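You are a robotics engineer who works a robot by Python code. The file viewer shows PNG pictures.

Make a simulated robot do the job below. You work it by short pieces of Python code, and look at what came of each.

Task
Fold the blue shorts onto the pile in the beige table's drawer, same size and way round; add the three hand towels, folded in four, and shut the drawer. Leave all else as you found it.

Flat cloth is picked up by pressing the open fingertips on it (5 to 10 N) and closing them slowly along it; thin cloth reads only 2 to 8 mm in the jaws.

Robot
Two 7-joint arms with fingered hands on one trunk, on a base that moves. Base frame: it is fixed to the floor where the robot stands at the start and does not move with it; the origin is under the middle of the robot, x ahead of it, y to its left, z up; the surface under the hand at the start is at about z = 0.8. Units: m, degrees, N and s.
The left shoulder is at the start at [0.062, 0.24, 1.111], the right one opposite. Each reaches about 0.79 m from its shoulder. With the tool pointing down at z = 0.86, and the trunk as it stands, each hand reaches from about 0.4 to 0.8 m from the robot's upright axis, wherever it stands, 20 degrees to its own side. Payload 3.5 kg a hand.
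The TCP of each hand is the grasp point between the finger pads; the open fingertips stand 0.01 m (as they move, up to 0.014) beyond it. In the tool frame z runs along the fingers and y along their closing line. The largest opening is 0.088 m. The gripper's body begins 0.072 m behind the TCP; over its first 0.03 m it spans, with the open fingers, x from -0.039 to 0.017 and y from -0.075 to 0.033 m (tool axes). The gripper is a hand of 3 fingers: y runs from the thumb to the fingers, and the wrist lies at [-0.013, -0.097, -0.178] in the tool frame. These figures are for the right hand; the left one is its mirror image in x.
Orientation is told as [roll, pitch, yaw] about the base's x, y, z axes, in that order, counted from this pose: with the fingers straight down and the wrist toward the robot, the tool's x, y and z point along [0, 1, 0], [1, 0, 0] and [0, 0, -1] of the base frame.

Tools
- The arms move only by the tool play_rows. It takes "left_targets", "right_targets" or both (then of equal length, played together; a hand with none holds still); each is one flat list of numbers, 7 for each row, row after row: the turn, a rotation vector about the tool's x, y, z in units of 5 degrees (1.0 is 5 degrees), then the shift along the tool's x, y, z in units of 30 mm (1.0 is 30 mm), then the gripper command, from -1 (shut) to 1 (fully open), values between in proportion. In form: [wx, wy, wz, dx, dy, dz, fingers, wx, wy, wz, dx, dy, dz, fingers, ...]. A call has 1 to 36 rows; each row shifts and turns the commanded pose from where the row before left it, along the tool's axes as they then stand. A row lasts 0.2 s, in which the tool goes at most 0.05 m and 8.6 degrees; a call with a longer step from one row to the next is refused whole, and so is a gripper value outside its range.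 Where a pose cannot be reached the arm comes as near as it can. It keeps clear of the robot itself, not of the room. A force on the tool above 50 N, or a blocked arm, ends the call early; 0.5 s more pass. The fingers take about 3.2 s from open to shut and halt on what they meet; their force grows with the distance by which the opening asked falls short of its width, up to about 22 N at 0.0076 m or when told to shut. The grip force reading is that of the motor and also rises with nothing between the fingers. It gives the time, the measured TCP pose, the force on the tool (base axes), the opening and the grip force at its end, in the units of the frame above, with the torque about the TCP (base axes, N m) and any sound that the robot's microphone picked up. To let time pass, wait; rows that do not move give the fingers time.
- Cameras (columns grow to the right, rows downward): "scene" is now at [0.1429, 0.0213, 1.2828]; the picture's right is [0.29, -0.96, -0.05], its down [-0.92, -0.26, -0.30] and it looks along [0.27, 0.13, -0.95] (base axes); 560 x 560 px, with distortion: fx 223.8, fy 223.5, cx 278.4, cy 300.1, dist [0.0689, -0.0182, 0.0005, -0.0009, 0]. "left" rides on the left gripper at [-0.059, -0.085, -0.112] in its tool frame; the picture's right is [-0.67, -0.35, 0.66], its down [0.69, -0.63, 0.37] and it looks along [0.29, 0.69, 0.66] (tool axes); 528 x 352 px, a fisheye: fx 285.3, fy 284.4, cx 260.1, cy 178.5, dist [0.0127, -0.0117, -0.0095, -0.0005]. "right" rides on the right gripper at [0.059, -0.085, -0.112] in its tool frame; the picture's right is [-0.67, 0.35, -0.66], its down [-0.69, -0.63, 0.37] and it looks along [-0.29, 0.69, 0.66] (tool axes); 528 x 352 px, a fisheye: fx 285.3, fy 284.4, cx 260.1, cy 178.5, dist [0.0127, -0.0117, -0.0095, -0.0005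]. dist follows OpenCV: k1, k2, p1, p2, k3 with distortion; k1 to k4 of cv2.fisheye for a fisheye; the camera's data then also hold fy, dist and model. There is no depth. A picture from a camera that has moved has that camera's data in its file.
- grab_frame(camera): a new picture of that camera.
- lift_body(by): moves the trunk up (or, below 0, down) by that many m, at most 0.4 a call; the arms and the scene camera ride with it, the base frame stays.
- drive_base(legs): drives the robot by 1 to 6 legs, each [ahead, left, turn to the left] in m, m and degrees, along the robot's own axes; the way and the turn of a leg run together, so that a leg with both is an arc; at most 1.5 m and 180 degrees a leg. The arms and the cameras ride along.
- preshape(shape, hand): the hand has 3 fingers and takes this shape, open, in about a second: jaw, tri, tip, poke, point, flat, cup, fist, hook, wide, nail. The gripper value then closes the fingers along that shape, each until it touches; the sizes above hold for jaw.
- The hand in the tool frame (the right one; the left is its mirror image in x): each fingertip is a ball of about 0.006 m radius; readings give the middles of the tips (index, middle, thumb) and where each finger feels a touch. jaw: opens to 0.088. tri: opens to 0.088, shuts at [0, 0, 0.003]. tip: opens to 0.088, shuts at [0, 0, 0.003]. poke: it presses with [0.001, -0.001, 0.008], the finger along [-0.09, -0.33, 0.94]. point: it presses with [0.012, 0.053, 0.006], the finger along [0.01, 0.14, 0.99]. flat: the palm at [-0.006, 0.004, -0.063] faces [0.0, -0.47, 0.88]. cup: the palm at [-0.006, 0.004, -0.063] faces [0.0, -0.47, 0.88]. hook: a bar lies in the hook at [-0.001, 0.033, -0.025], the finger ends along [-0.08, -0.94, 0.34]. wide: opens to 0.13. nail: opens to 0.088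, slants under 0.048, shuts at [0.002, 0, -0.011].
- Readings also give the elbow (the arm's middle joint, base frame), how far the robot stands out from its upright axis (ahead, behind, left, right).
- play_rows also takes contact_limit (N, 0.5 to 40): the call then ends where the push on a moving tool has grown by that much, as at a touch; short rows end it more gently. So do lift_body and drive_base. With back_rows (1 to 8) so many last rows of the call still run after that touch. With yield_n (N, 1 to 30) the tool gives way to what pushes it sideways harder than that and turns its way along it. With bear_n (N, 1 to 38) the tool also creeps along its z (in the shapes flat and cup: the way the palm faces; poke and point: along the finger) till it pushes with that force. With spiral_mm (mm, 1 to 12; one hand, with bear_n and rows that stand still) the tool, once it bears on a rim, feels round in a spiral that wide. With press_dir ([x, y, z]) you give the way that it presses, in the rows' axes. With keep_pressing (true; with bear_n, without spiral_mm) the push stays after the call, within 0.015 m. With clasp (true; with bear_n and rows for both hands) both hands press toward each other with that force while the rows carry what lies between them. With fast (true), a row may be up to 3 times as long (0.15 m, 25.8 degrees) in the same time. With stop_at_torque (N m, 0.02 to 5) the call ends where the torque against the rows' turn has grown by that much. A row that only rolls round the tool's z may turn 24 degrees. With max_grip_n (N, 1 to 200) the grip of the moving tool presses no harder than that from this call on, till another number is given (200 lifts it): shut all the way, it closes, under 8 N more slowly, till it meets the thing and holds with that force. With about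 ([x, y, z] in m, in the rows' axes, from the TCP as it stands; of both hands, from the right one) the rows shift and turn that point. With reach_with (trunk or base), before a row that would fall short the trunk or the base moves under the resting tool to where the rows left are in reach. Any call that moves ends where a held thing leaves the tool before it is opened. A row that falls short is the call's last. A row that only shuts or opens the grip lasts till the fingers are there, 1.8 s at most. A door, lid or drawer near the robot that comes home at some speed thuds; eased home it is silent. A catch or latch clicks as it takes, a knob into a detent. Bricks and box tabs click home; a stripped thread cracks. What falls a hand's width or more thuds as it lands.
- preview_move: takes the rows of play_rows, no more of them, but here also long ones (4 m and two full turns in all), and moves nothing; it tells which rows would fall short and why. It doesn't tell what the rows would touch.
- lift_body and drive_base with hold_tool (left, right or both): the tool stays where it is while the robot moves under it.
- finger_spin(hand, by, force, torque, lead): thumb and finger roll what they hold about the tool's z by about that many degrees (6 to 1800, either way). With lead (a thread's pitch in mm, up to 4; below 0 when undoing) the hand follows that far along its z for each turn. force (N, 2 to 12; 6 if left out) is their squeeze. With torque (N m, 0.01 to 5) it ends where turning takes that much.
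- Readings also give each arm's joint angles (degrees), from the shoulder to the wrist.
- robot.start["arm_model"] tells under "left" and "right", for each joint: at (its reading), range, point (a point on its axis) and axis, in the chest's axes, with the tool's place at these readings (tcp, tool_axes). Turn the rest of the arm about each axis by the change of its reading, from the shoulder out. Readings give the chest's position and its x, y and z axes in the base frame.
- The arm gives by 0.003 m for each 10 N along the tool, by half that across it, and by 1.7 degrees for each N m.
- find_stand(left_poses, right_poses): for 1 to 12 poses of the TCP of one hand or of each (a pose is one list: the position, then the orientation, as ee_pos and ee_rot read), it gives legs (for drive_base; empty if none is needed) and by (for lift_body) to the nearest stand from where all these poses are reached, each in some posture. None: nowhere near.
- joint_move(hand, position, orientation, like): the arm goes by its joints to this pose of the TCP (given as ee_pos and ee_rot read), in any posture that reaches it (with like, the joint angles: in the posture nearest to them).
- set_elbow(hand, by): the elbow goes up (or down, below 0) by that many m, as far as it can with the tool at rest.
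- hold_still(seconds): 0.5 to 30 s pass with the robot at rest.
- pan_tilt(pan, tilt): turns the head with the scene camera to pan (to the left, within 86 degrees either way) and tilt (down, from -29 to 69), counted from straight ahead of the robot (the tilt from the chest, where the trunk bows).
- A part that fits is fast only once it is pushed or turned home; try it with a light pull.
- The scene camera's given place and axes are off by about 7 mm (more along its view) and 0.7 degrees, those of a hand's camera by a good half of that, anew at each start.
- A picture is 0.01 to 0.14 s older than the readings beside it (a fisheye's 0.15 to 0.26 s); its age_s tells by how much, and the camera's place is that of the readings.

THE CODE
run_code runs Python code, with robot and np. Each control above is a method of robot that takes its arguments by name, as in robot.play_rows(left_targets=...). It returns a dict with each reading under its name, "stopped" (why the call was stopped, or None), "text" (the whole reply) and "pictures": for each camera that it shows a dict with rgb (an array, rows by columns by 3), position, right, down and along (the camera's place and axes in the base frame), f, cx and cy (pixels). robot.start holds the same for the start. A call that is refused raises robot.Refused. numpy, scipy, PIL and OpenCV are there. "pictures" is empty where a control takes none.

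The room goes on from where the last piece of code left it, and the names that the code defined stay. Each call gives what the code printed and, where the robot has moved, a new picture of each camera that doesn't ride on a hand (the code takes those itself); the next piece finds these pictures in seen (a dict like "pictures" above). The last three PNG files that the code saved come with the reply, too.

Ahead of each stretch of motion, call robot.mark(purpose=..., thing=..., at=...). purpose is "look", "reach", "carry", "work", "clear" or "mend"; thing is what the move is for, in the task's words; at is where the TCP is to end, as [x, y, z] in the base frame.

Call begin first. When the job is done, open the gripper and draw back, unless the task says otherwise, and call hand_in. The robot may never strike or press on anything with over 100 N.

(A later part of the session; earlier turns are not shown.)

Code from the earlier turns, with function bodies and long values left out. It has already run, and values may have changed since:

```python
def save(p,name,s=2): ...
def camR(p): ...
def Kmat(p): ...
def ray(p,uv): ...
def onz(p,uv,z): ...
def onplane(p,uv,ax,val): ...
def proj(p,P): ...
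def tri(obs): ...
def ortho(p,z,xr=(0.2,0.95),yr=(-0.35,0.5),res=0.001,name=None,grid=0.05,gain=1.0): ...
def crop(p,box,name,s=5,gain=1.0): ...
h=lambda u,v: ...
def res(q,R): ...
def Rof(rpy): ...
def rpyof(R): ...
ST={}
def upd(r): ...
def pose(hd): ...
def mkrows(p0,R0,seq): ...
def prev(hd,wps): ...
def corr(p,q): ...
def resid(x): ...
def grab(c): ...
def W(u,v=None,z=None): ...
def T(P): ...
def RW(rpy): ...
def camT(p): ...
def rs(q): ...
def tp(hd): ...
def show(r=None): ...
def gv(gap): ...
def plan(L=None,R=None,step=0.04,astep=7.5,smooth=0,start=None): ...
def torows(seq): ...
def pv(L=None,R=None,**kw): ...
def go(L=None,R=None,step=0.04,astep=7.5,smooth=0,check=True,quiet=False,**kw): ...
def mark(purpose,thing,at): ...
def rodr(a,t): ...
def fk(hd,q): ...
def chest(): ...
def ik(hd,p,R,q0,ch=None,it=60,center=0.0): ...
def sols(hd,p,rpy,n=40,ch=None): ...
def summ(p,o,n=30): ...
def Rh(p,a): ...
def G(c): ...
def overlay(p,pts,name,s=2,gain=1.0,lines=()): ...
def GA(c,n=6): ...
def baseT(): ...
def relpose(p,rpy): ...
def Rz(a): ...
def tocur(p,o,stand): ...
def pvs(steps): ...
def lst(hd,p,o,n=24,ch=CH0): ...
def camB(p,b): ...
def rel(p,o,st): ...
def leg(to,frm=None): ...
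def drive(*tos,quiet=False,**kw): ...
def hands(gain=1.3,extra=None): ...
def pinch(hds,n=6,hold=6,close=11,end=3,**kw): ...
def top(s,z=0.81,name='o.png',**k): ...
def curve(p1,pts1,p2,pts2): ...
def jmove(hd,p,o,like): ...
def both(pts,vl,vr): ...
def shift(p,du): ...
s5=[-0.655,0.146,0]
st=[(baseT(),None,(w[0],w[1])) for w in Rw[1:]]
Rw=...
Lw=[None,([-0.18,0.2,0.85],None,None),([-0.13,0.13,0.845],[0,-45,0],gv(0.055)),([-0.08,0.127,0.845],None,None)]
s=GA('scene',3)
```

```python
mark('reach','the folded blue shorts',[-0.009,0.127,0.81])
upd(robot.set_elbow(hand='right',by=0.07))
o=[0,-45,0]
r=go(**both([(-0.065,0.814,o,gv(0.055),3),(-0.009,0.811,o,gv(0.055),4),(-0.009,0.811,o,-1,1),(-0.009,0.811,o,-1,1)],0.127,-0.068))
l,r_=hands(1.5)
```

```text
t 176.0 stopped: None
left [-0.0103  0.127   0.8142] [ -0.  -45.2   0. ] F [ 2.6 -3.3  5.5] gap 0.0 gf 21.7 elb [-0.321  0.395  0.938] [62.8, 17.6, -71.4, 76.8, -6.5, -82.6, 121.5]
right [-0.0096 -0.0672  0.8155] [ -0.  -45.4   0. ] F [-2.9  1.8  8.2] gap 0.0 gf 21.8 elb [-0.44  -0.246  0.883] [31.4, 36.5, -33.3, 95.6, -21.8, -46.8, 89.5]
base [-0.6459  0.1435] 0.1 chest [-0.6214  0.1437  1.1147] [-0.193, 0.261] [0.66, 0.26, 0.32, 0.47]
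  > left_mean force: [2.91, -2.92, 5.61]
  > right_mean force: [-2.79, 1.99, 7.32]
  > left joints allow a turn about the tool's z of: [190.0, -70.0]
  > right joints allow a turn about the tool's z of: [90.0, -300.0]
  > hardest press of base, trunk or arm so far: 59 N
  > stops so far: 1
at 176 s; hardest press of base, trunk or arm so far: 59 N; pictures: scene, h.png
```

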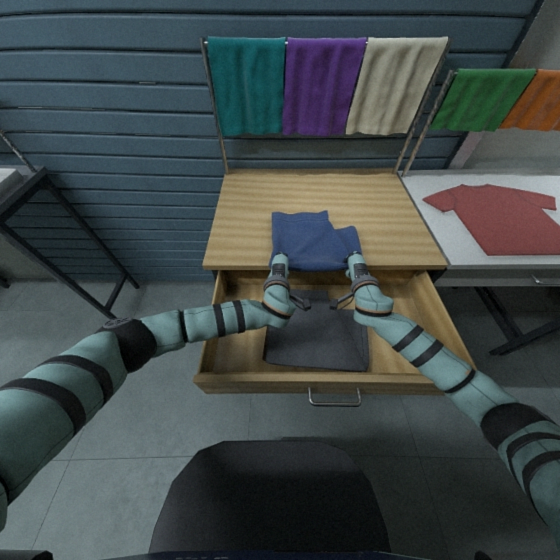

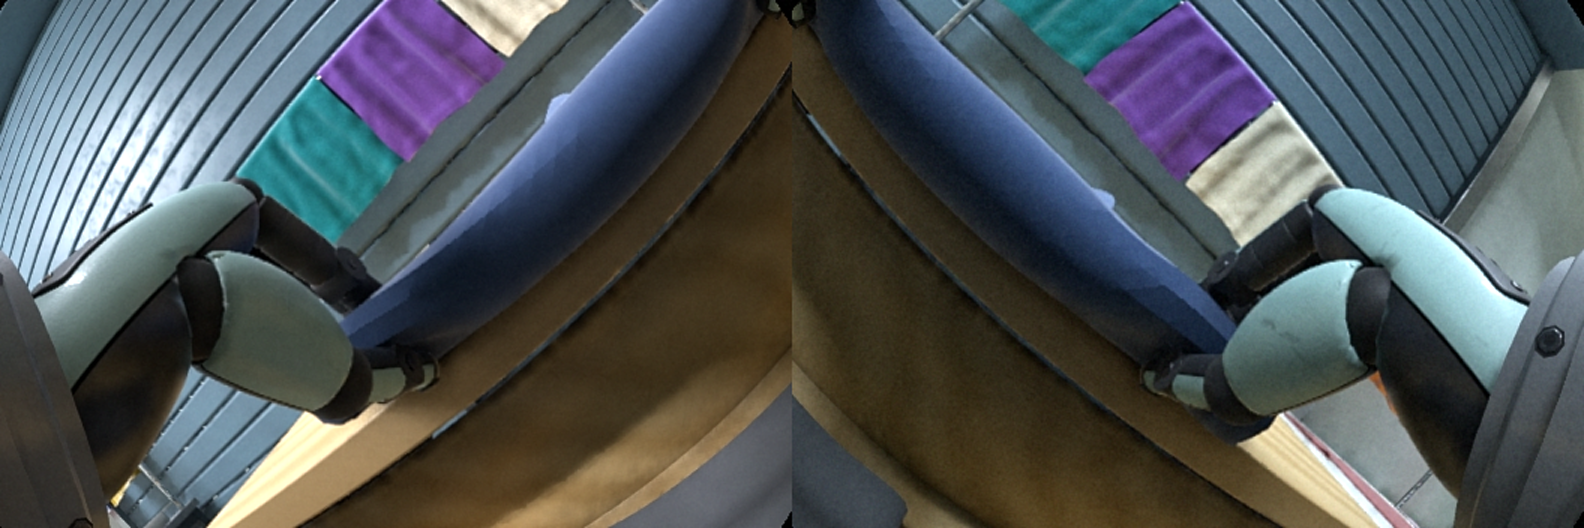

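```python
print(ST['left_fingertips'],ST['right_fingertips'])
mark('carry','the folded blue shorts, onto the pile',[-0.25,0.133,0.735])
r=go(**both([(-0.018,0.824,o,-1,2),(-0.06,0.82,[0,-40,0],-1,3)],0.127,-0.068))
print(ST['left_fingertips'],ST['right_fingertips'])
l,r_=hands(1.5); s=GA('scene',3); crop(s,(240,200,400,340),'c.png',s=7,gain=2)
```

```text
[[-0.0064, 0.0052, 0.0036], [0.0042, 0.0065, 0.0052], [-0.0011, -0.0091, 0.0029]] [[0.0048, 0.0059, 0.0043], [-0.0121, 0.0066, 0.004], [-0.0008, -0.0113, 0.003]]
t 178.2 stopped: None
left [-0.0592  0.1273  0.8175] [  0.1 -39.9  -0.1] F [ 0.5 -3.3 -0.7] gap 0.0 gf 22.0 elb [-0.335  0.414  0.922] [58.0, 19.8, -68.4, 90.7, 0.7, -92.2, 116.3]
right [-0.0601 -0.0682  0.8169] [ -0.3 -39.6   0.3] F [-5.4 -0.6 -1.1] gap 0.0 gf 21.8 elb [-0.467 -0.27   0.887] [26.4, 41.3, -33.6, 108.9, -8.9, -57.1, 85.0]
base [-0.6459  0.1435] 0.1 chest [-0.6198  0.143   1.1144] [-0.193, 0.261] [0.61, 0.26, 0.33, 0.49]
  > left joints allow a turn about the tool's z of: [170.0, -60.0]
  > right joints allow a turn about the tool's z of: [80.0, -300.0]
  > hardest press of base, trunk or arm so far: 59 N
  > stops so far: 1
[[-0.0064, 0.0052, 0.0036], [0.0042, 0.0065, 0.0052], [-0.0011, -0.0091, 0.0029]] [[0.0053, 0.0036, 0.0032], [-0.0123, 0.0044, 0.0039], [-0.0008, -0.0113, 0.003]]
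at 178 s; hardest press of base, trunk or arm so far: 59 N; pictures: scene, h.png, c.png
```

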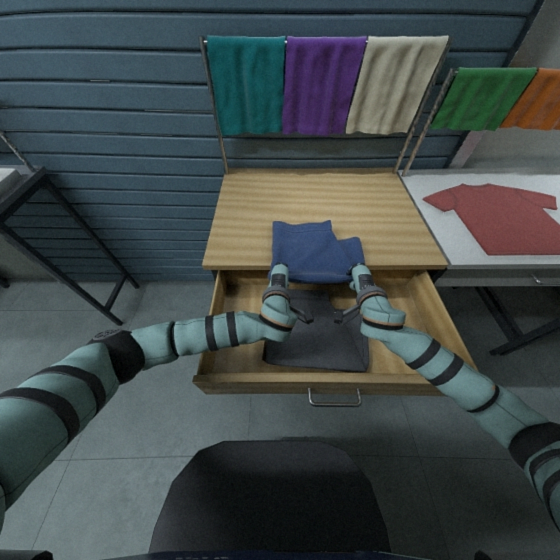

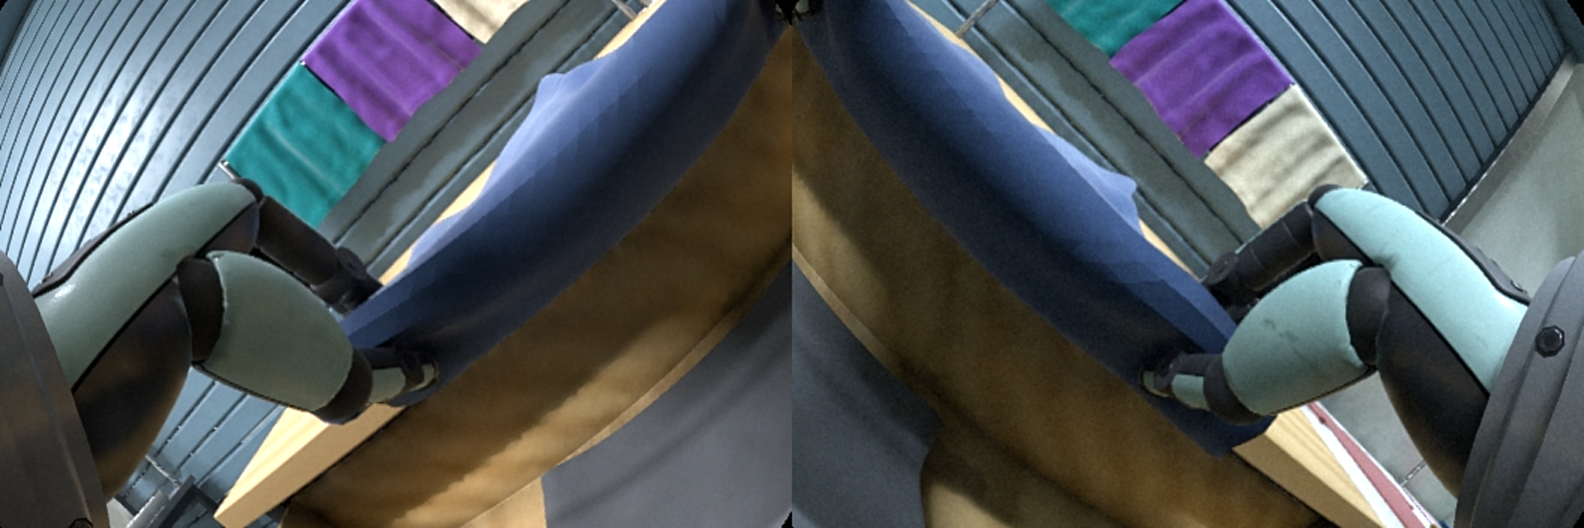

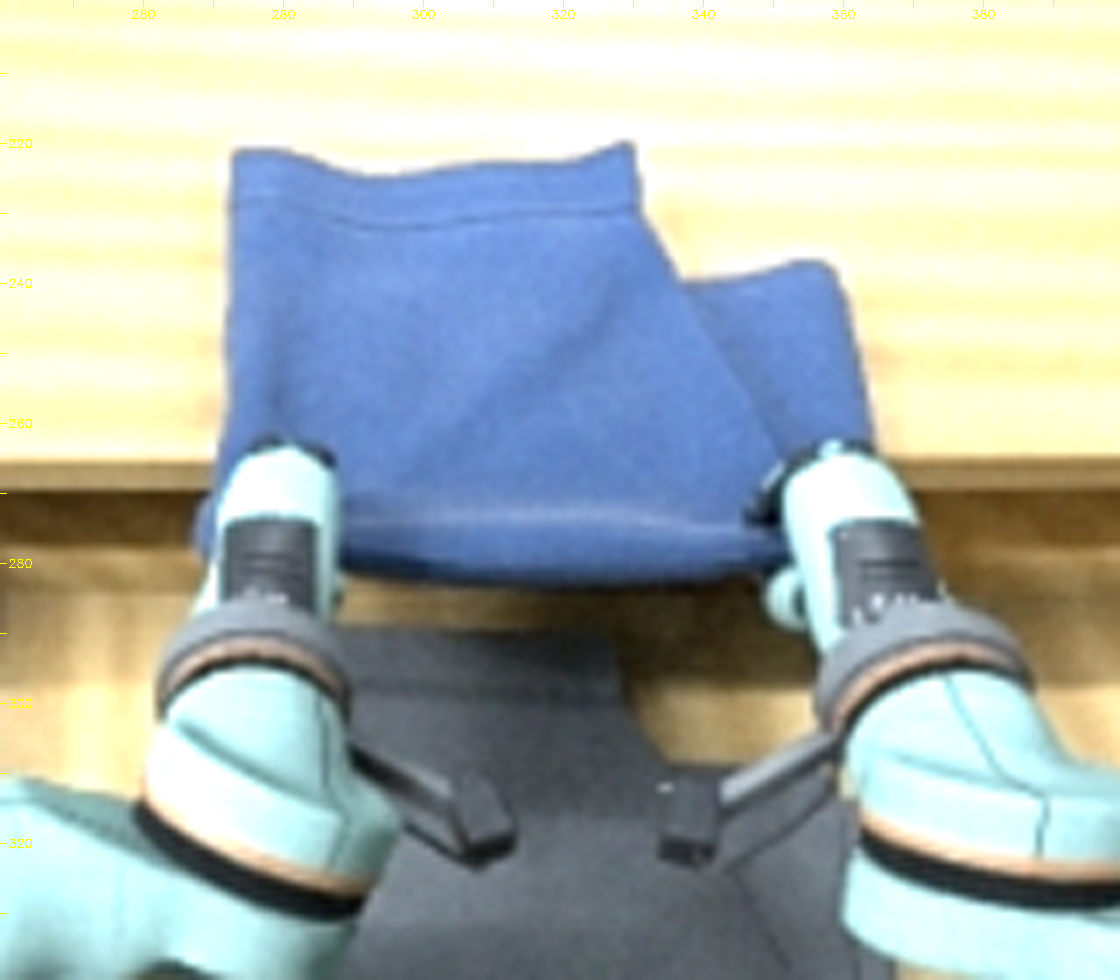

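```python
r=go(**both([(-0.10,0.77,[0,-30,0],-1),(-0.135,0.735,[0,-20,0],-1),(-0.175,0.728,[0,-16,0],-1)],0.128,-0.067),step=0.02,smooth=1)
l,r_=hands(1.8); s=GA('scene',3); crop(s,(240,230,400,380),'c.png',s=7,gain=2)
```

```text
t 180.7 stopped: None
left [-0.1748  0.1275  0.7279] [  0.1 -16.    0. ] F [ 1.2 -1.9  0. ] gap 0.0 gf 22.0 elb [-0.386  0.421  0.874] [45.6, 17.8, -66.8, 100.3, 18.0, -102.7, 112.4]
right [-0.175  -0.0664  0.7285] [  0.4 -16.1  -0.3] F [-2.4 -2.4  0.2] gap 0.0 gf 21.8 elb [-0.517 -0.288  0.882] [16.6, 44.1, -36.5, 118.9, 13.2, -72.1, 81.4]
base [-0.6459  0.1435] 0.1 chest [-0.6202  0.143   1.1142] [-0.193, 0.261] [0.5, 0.26, 0.33, 0.51]
  > left joints allow a turn about the tool's z of: [180.0, -50.0]
  > right joints allow a turn about the tool's z of: [80.0, -70.0]
  > hardest press of base, trunk or arm so far: 59 N
  > stops so far: 1
at 181 s; hardest press of base, trunk or arm so far: 59 N; pictures: scene, h.png, c.png
```

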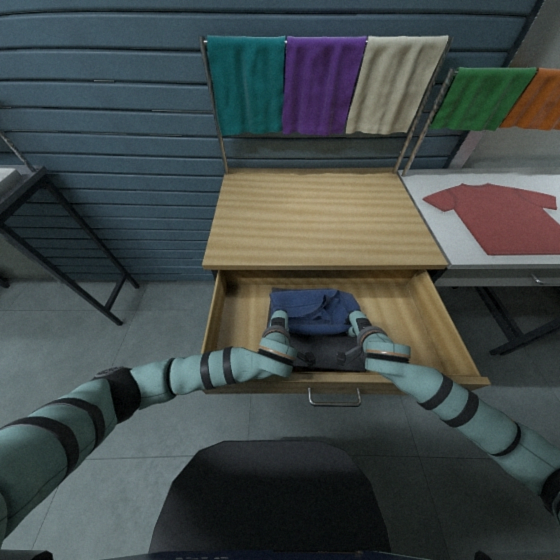

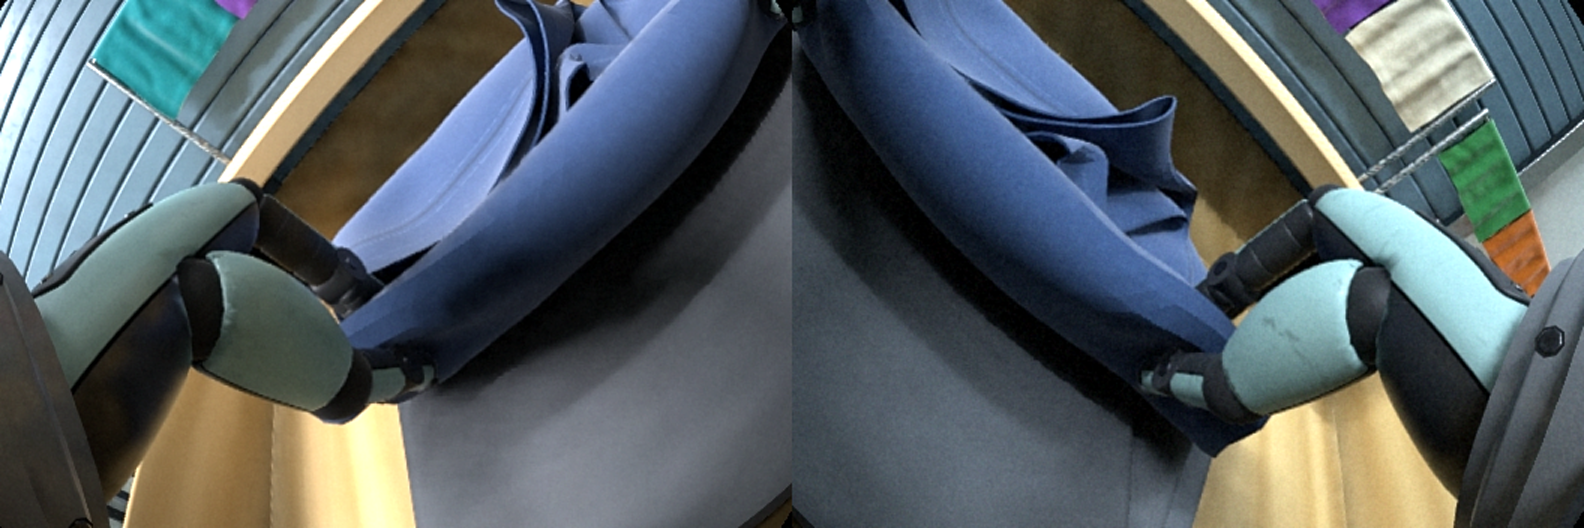

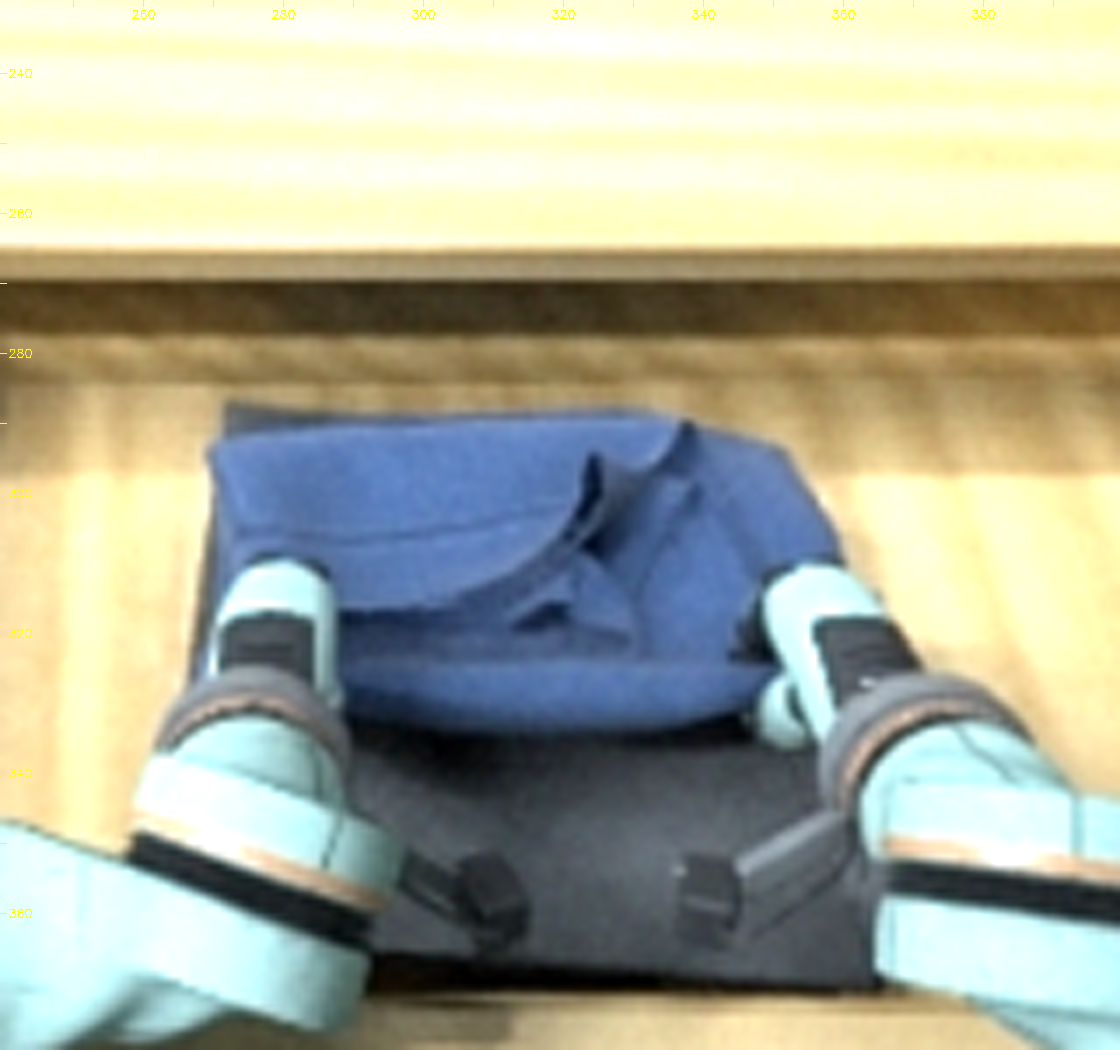

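```python
mark('mend','the folded blue shorts, letting them hang out',[-0.04,0.128,0.98])
r=go(**both([(-0.13,0.82,[0,-16,0],-1),(-0.07,0.93,[0,-16,0],-1),(-0.045,0.985,[0,-16,0],-1)],0.128,-0.067),step=0.03,smooth=1)
l,r_=hands(1.8); s=GA('scene',3); crop(s,(230,160,410,340),'c.png',s=6,gain=2)
```

```text
t 184.5 stopped: None
left [-0.0447  0.1293  0.9849] [  0.  -15.9   0. ] F [-0.8 -2.8 -2. ] gap 0.0 gf 22.0 elb [-0.289  0.373  0.991] [72.0, 14.8, -37.1, 94.3, 49.6, -119.8, 94.9]
right [-0.0443 -0.0663  0.9844] [ -0.  -15.9   0.2] F [-3.8 -1.4 -2.4] gap 0.0 gf 21.8 elb [-0.353 -0.267  0.988] [54.5, 46.8, -21.9, 112.0, 62.3, -104.5, 77.0]
base [-0.6459  0.1435] 0.1 chest [-0.6188  0.1428  1.1147] [-0.193, 0.261] [0.64, 0.26, 0.31, 0.49]
  > left joints allow a turn about the tool's z of: [140.0, -60.0]
  > right joints allow a turn about the tool's z of: [80.0, -160.0]
  > hardest press of base, trunk or arm so far: 59 N
  > stops so far: 1
at 185 s; hardest press of base, trunk or arm so far: 59 N; pictures: scene, h.png, c.png
```

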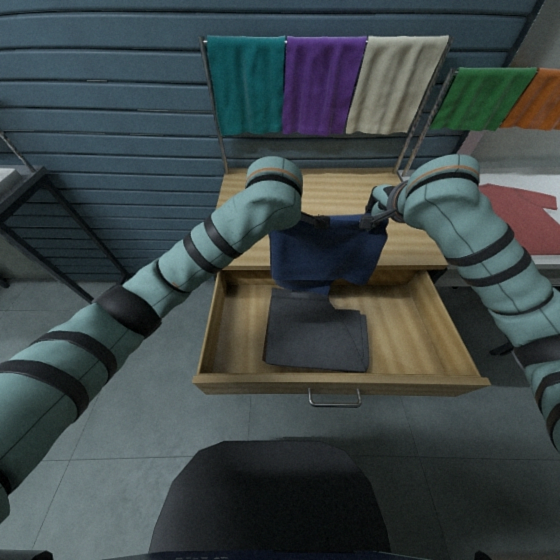

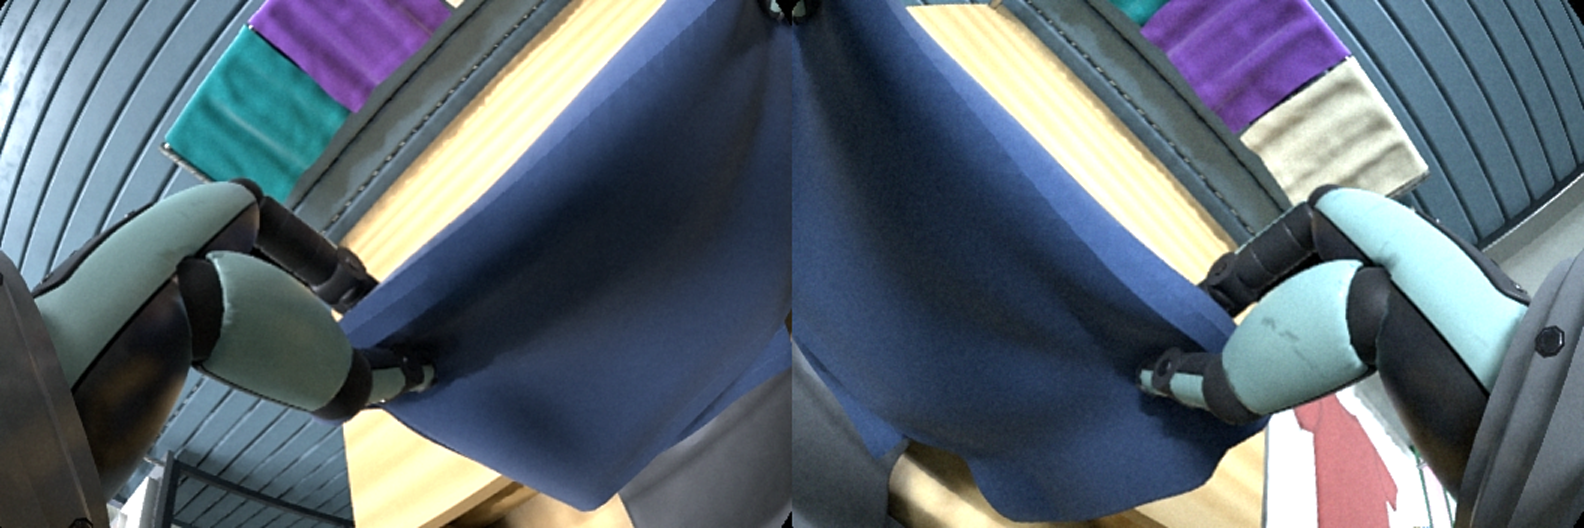

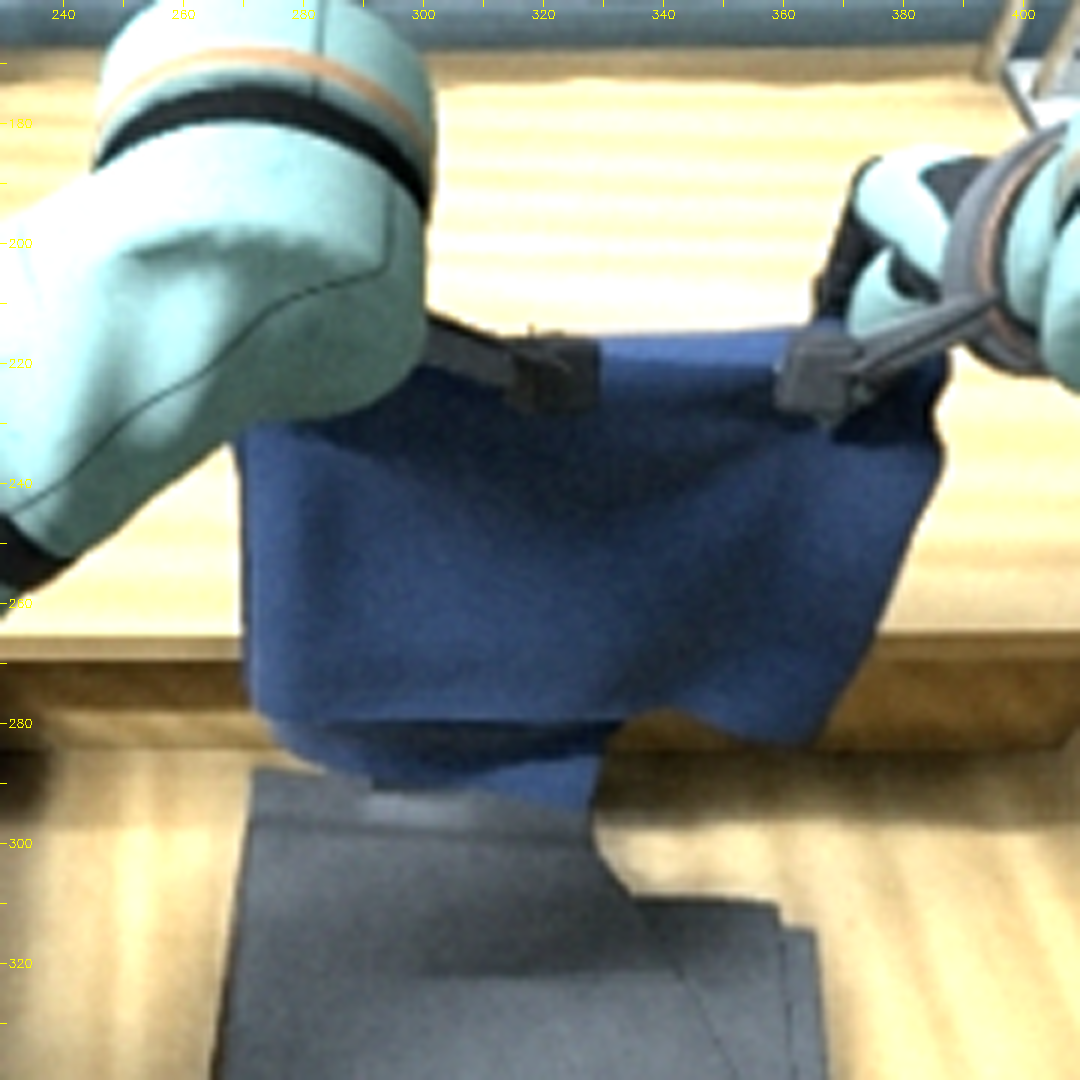

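```python
for z in (0.735,0.75): print(z,onz(s,[(327.5,295),(310,291.5),(292,291),(282,287),(274,280)],z))
for z in (0.815,0.825): print(z,onz(s,[(363,284),(341,277),(300,280),(272,277)],z))
l=GA('left',3); r_=GA('right',3)
crop(l,(340,150,528,352),'c.png',s=5,gain=2.2); crop(r_,(0,150,320,352),'c2.png',s=4,gain=2.5)
```

```text
0.735 [[-0.0652 -0.0184  0.735 ]
 [-0.0516  0.0352  0.735 ]
 [-0.0498  0.0923  0.735 ]
 [-0.0338  0.124   0.735 ]
 [-0.0047  0.1502  0.735 ]]
0.75 [[-0.0761 -0.0144  0.75  ]
 [-0.0629  0.0379  0.75  ]
 [-0.0612  0.0934  0.75  ]
 [-0.0456  0.1243  0.75  ]
 [-0.0172  0.1498  0.75  ]]
0.815 [[-0.0853 -0.0991  0.815 ]
 [-0.0598 -0.0426  0.815 ]
 [-0.0711  0.0745  0.815 ]
 [-0.0603  0.154   0.815 ]]
0.825 [[-0.0934 -0.0943  0.825 ]
 [-0.0684 -0.039   0.825 ]
 [-0.0795  0.0758  0.825 ]
 [-0.0689  0.1537  0.825 ]]
at 188 s; hardest press of base, trunk or arm so far: 59 N; pictures: c.png, c2.png
```

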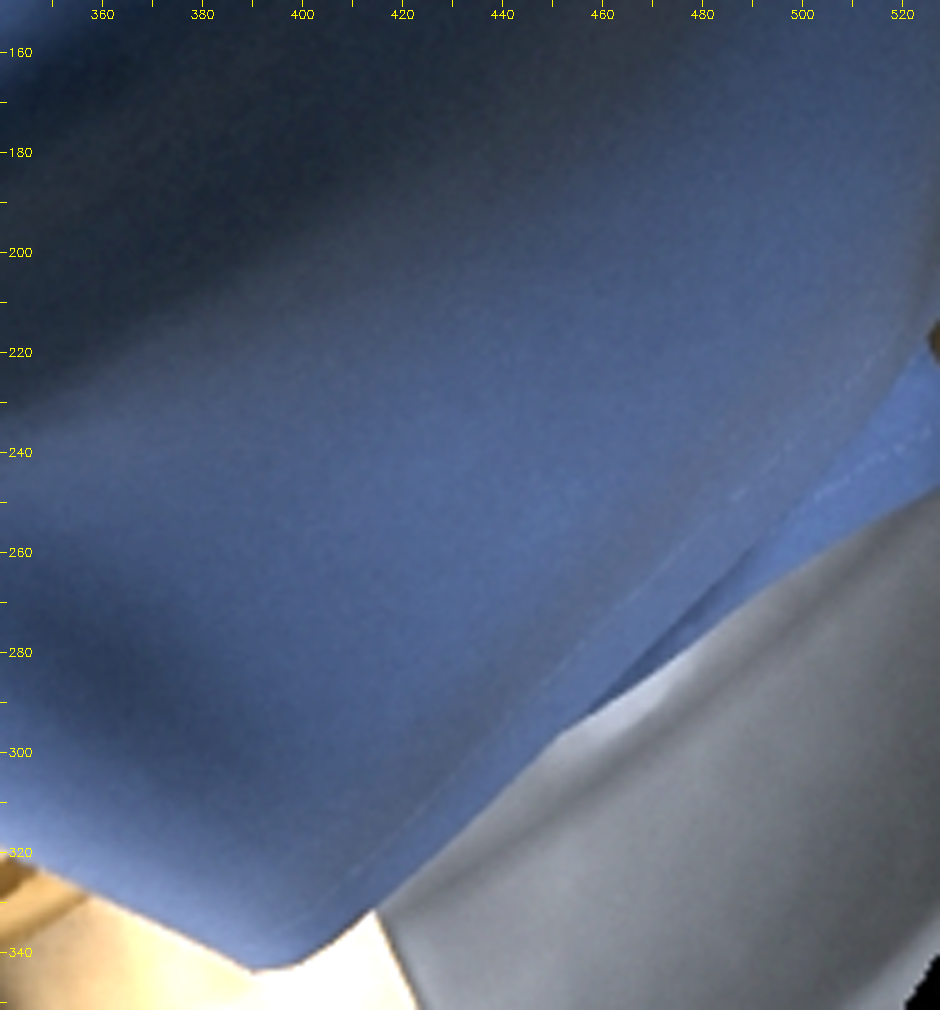

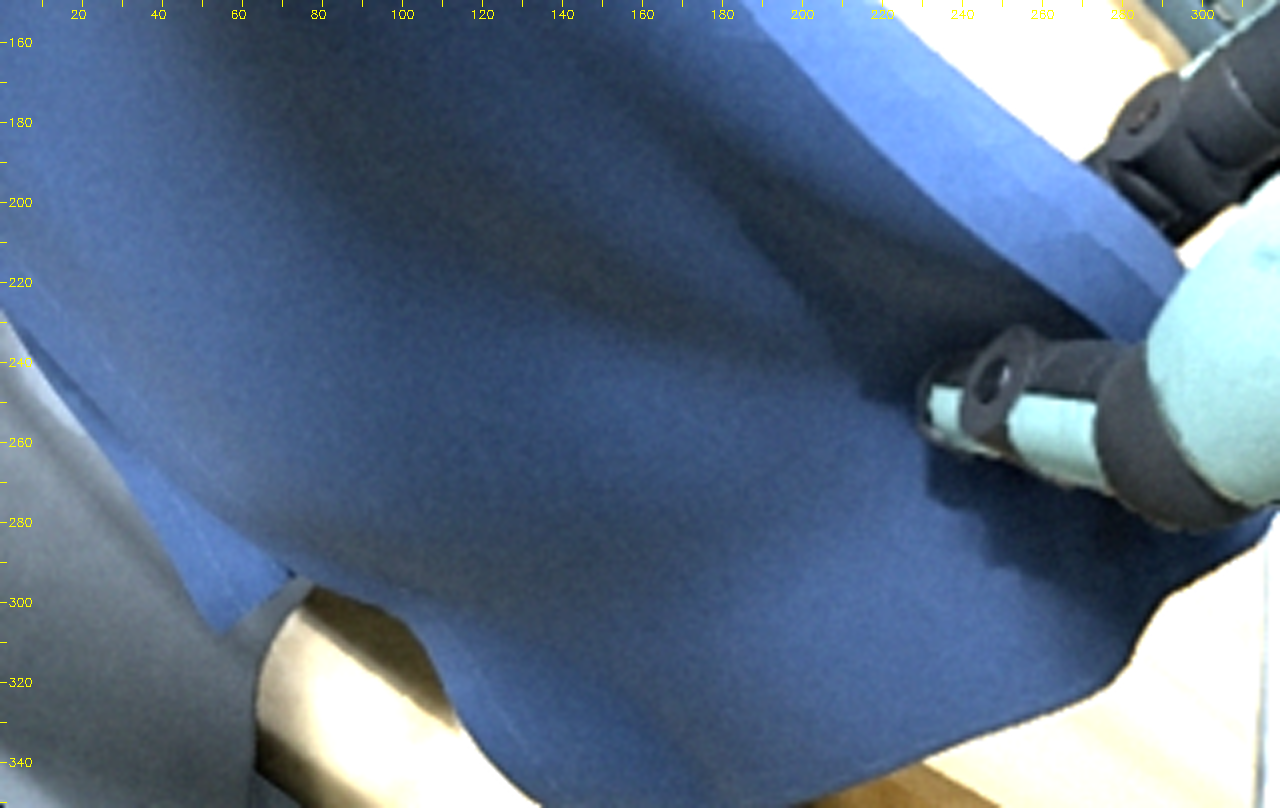

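```python
mark('mend','the folded blue shorts, turning the waistband away',[-0.02,0.128,0.985])
pts=[(-0.045,1.07,[0,-22,0],-1),(0.11,1.07,[0,-32,0],-1),(0.105,1.035,[0,-32,0],-1,2),(0.04,1.0,[0,-28,0],-1,4),(-0.02,0.98,[0,-22,0],-1,3),(-0.10,0.985,[0,-18,0],-1,4),(-0.06,0.985,[0,-18,0],-1,3)]
print(pv(**both(pts,0.128,-0.067),step=0.03,smooth=1))
r=go(**both(pts,0.128,-0.067),step=0.03,smooth=1)
l,r_=hands(1.8); s=GA('scene',3); crop(s,(230,160,410,340),'c.png',s=6,gain=2)
```

```text
25 rows; every row is in reach
t 193.5 stopped: None
left [-0.06    0.1288  0.9847] [ -0.1 -18.    0. ] F [-1.3 -2.2 -2. ] gap 0.0 gf 21.7 elb [-0.295  0.375  0.979] [69.8, 14.5, -37.6, 99.1, 47.9, -122.5, 96.9]
right [-0.0602 -0.0671  0.9848] [ -0.2 -18.2  -0.3] F [-3.4 -1.6 -0.8] gap 0.0 gf 21.8 elb [-0.363 -0.268  0.973] [51.2, 46.0, -19.7, 117.1, 60.1, -106.8, 78.5]
base [-0.6459  0.1435] 0.1 chest [-0.6191  0.1428  1.1143] [-0.193, 0.261] [0.62, 0.26, 0.31, 0.49]
  > left joints allow a turn about the tool's z of: [160.0, -50.0]
  > right joints allow a turn about the tool's z of: [80.0, -290.0]
  > hardest press of base, trunk or arm so far: 59 N
  > stops so far: 1
at 194 s; hardest press of base, trunk or arm so far: 59 N; pictures: scene, h.png, c.png
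```

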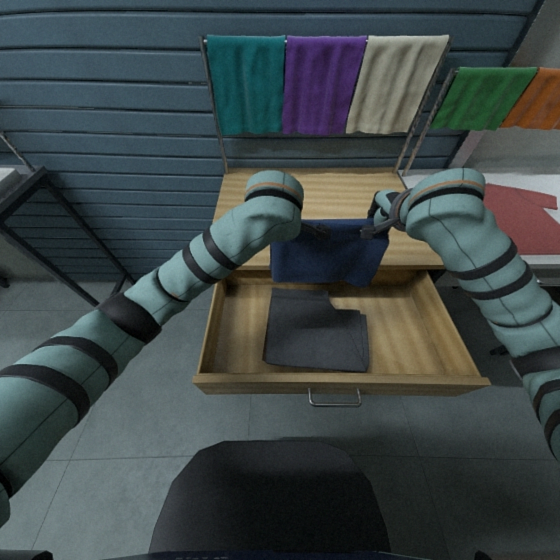

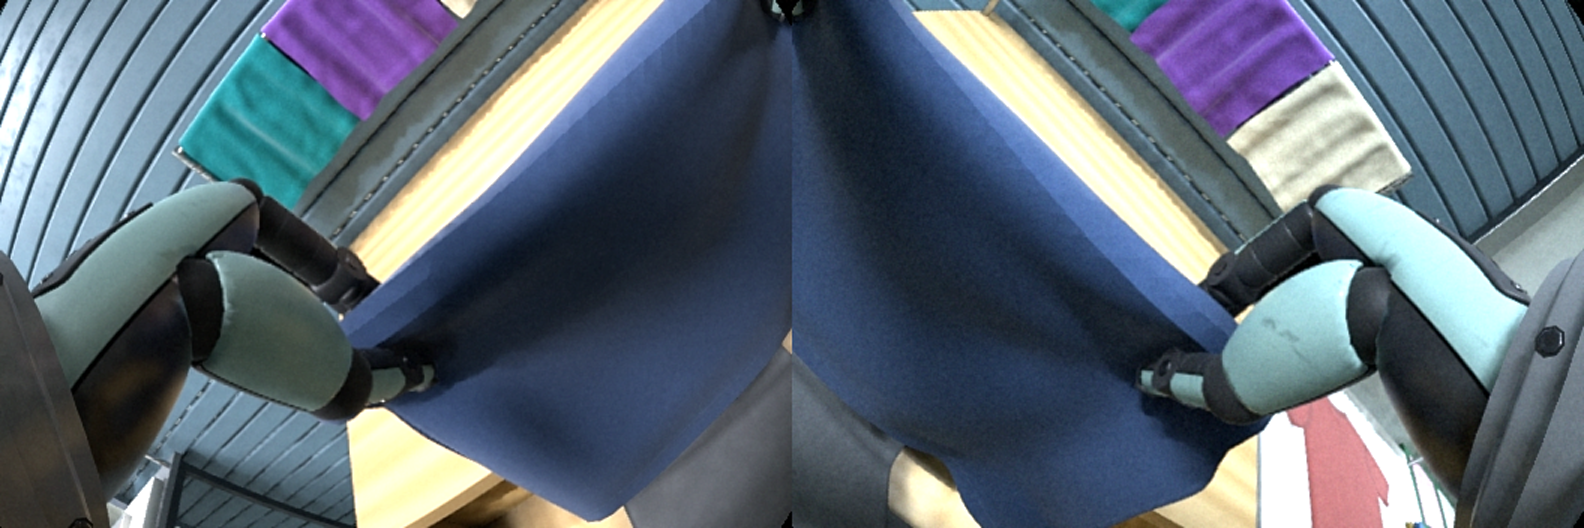

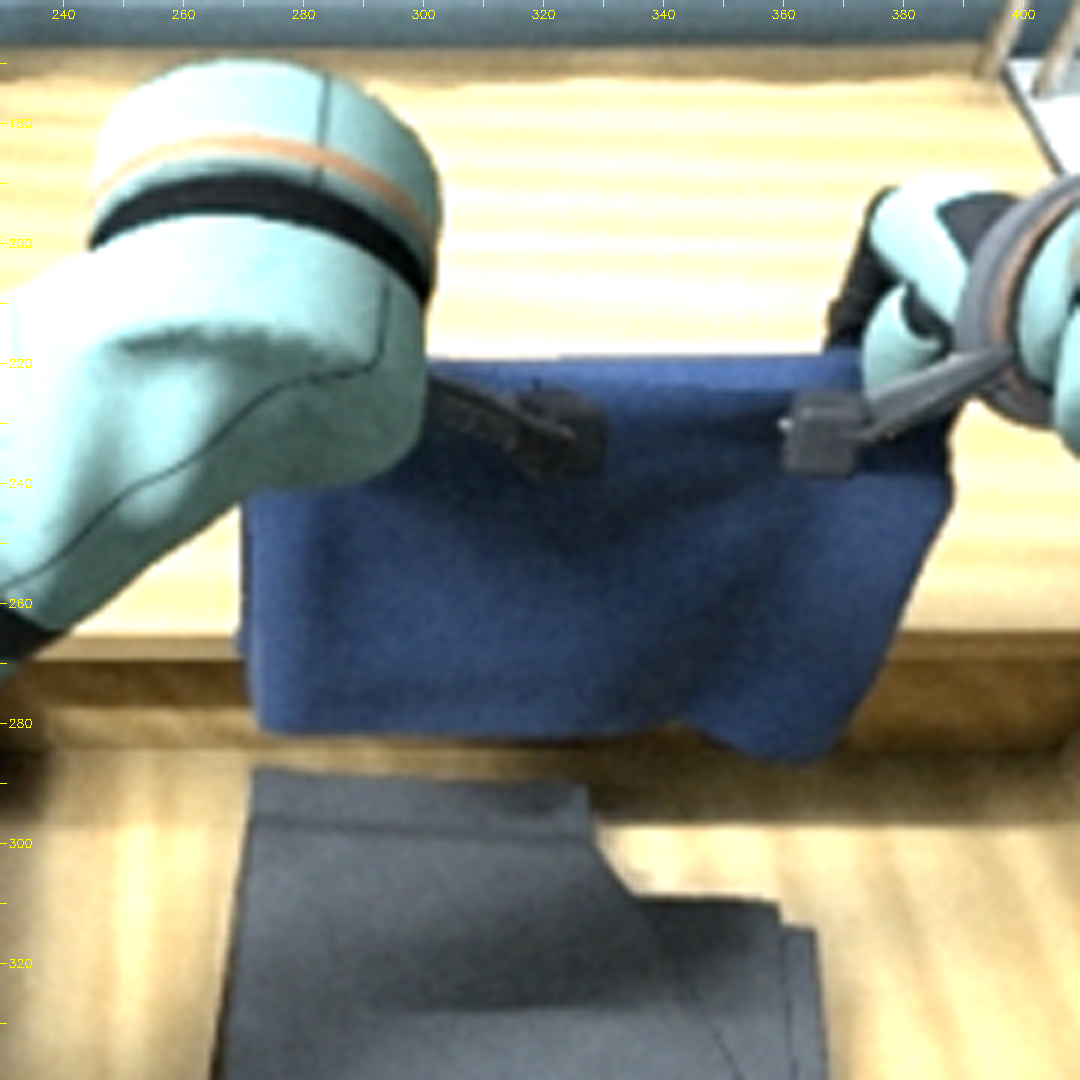

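```python
pts=[(-0.15,1.02,[0,-18,0],-1,4),(-0.155,1.02,[0,-18,0],-1,2),(-0.13,0.975,[0,-18,0],-1,3)]
r=go(**both(pts,0.128,-0.067),step=0.03)
l,r_=hands(1.8); s=GA('scene',3); crop(s,(230,190,410,370),'c.png',s=6,gain=2)
```

```text
t 197.4 stopped: None
left [-0.1301  0.1278  0.9753] [ -0.2 -18.1  -0. ] F [-1.3 -1.6 -1.4] gap 0.0 gf 22.1 elb [-0.303  0.384  0.964] [66.7, 15.8, -43.4, 113.6, 59.3, -141.2, 115.8]
right [-0.1296 -0.0675  0.9752] [ -0.1 -17.9   0. ] F [-3.3  0.9 -0.2] gap 0.0 gf 22.1 elb [-0.395 -0.291  0.96 ] [43.5, 49.2, -17.6, 132.5, 65.1, -116.0, 88.6]
base [-0.6459  0.1435] 0.1 chest [-0.6193  0.1427  1.1143] [-0.193, 0.261] [0.55, 0.26, 0.31, 0.51]
  > left joints allow a turn about the tool's z of: [330.0, -30.0]
  > right joints allow a turn about the tool's z of: [30.0, -310.0]
  > hardest press of base, trunk or arm so far: 59 N
  > stops so far: 1
at 198 s; hardest press of base, trunk or arm so far: 59 N; pictures: scene, h.png, c.png
```

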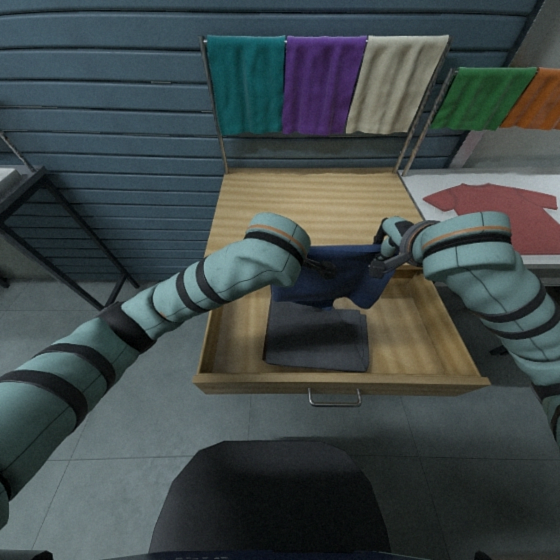

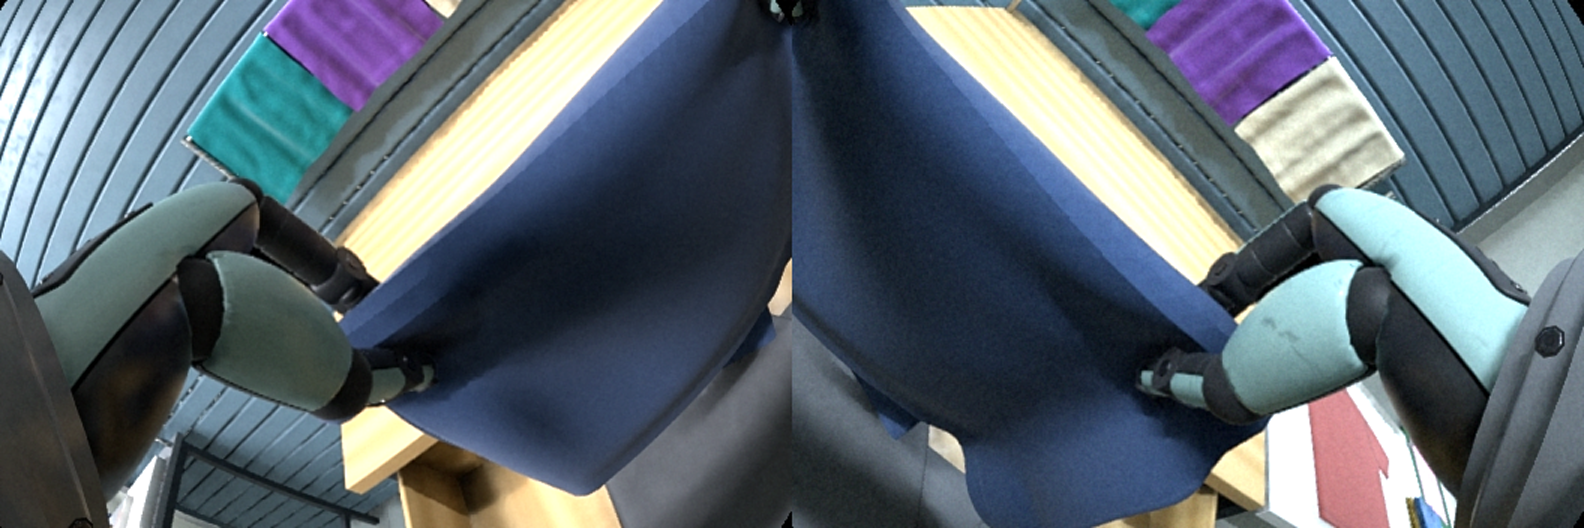

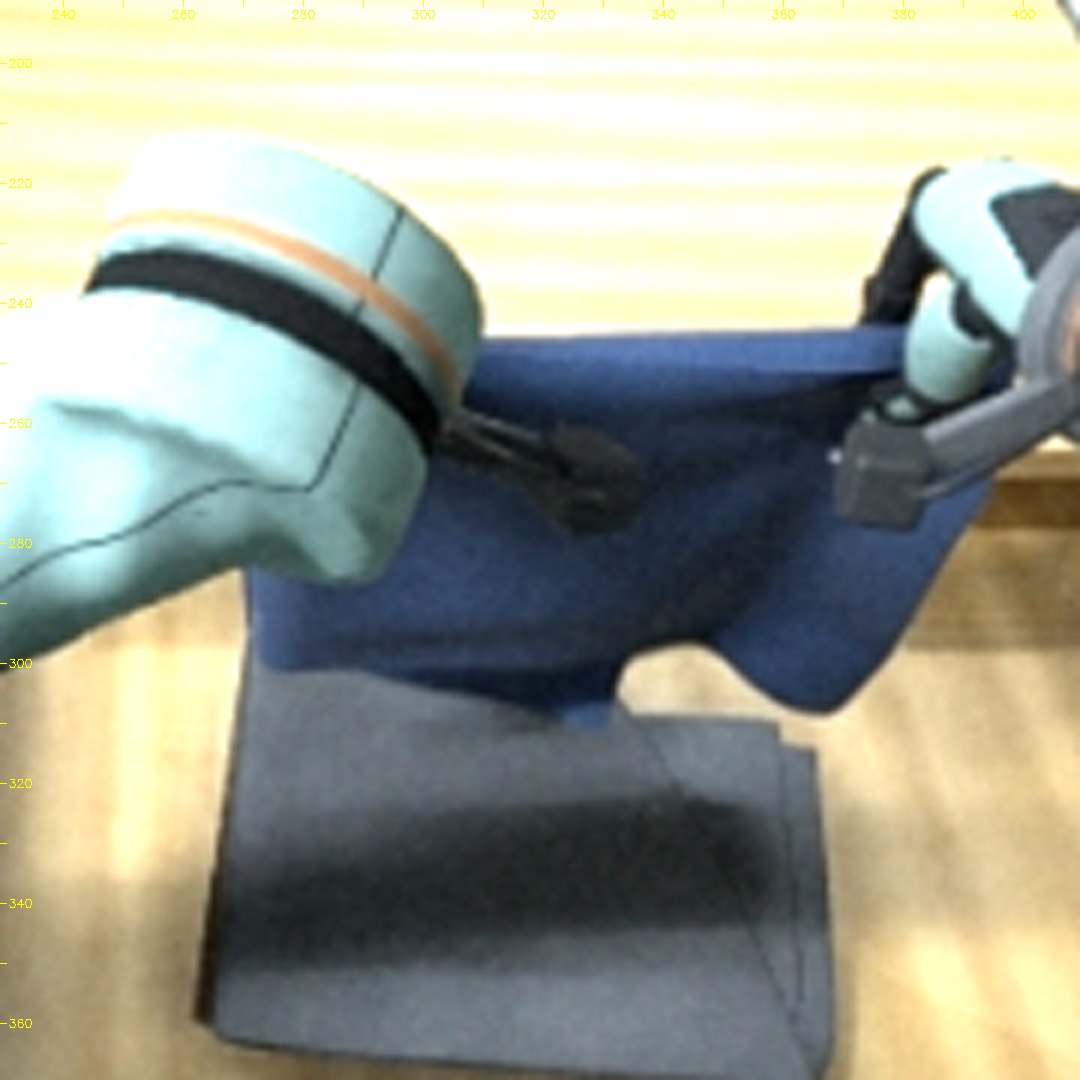

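```python
mark('carry','the folded blue shorts, onto the pile',[-0.248,0.131,0.735])
pts=[(-0.01,0.975,[0,-20,0],-1,5),(-0.008,0.945,[0,-20,0],-1,2),(-0.035,0.912,[0,-20,0],-1,2),(-0.078,0.868,[0,-20,0],-1,3),(-0.13,0.838,[0,-20,0],-1,3),(-0.195,0.79,[0,-18,0],-1,4)]
b=both(pts,0.130,-0.066)
b['L'].append(([-0.243,0.133,0.748],[0,-15,-3],-1,4)); b['R'].append(([-0.255,-0.063,0.748],[0,-15,-3],-1,4))
r=go(**b,step=0.03)
l,r_=hands(1.8); s=GA('scene',3); crop(s,(230,260,410,400),'c.png',s=6,gain=2)
ortho(s,0.71,xr=(-0.42,0.13),yr=(-0.4,0.4),res=0.0007,name='o.png',gain=1.8);
```

```text
t 203.3 stopped: None
left [-0.2435  0.1332  0.7484] [  0.2 -15.   -2.8] F [-0.8 -1.6 -1. ] gap 0.0 gf 21.6 elb [-0.399  0.438  0.869] [43.0, 20.8, -72.2, 114.8, 23.4, -116.5, 119.5]
right [-0.2552 -0.0624  0.7487] [  0.3 -14.8  -2.8] F [-2.  -0.1 -0.1] gap 0.0 gf 21.9 elb [-0.582 -0.287  0.874] [3.9, 42.5, -34.6, 134.1, 10.1, -83.2, 83.5]
base [-0.6459  0.1435] 0.1 chest [-0.6208  0.143   1.1147] [-0.193, 0.261] [0.44, 0.26, 0.35, 0.51]
  > left joints allow a turn about the tool's z of: [150.0, -50.0]
  > right joints allow a turn about the tool's z of: [70.0, -90.0]
  > hardest press of base, trunk or arm so far: 59 N
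  > stops so far: 1
at 204 s; hardest press of base, trunk or arm so far: 59 N; pictures: scene, h.png, c.png, o.png
```

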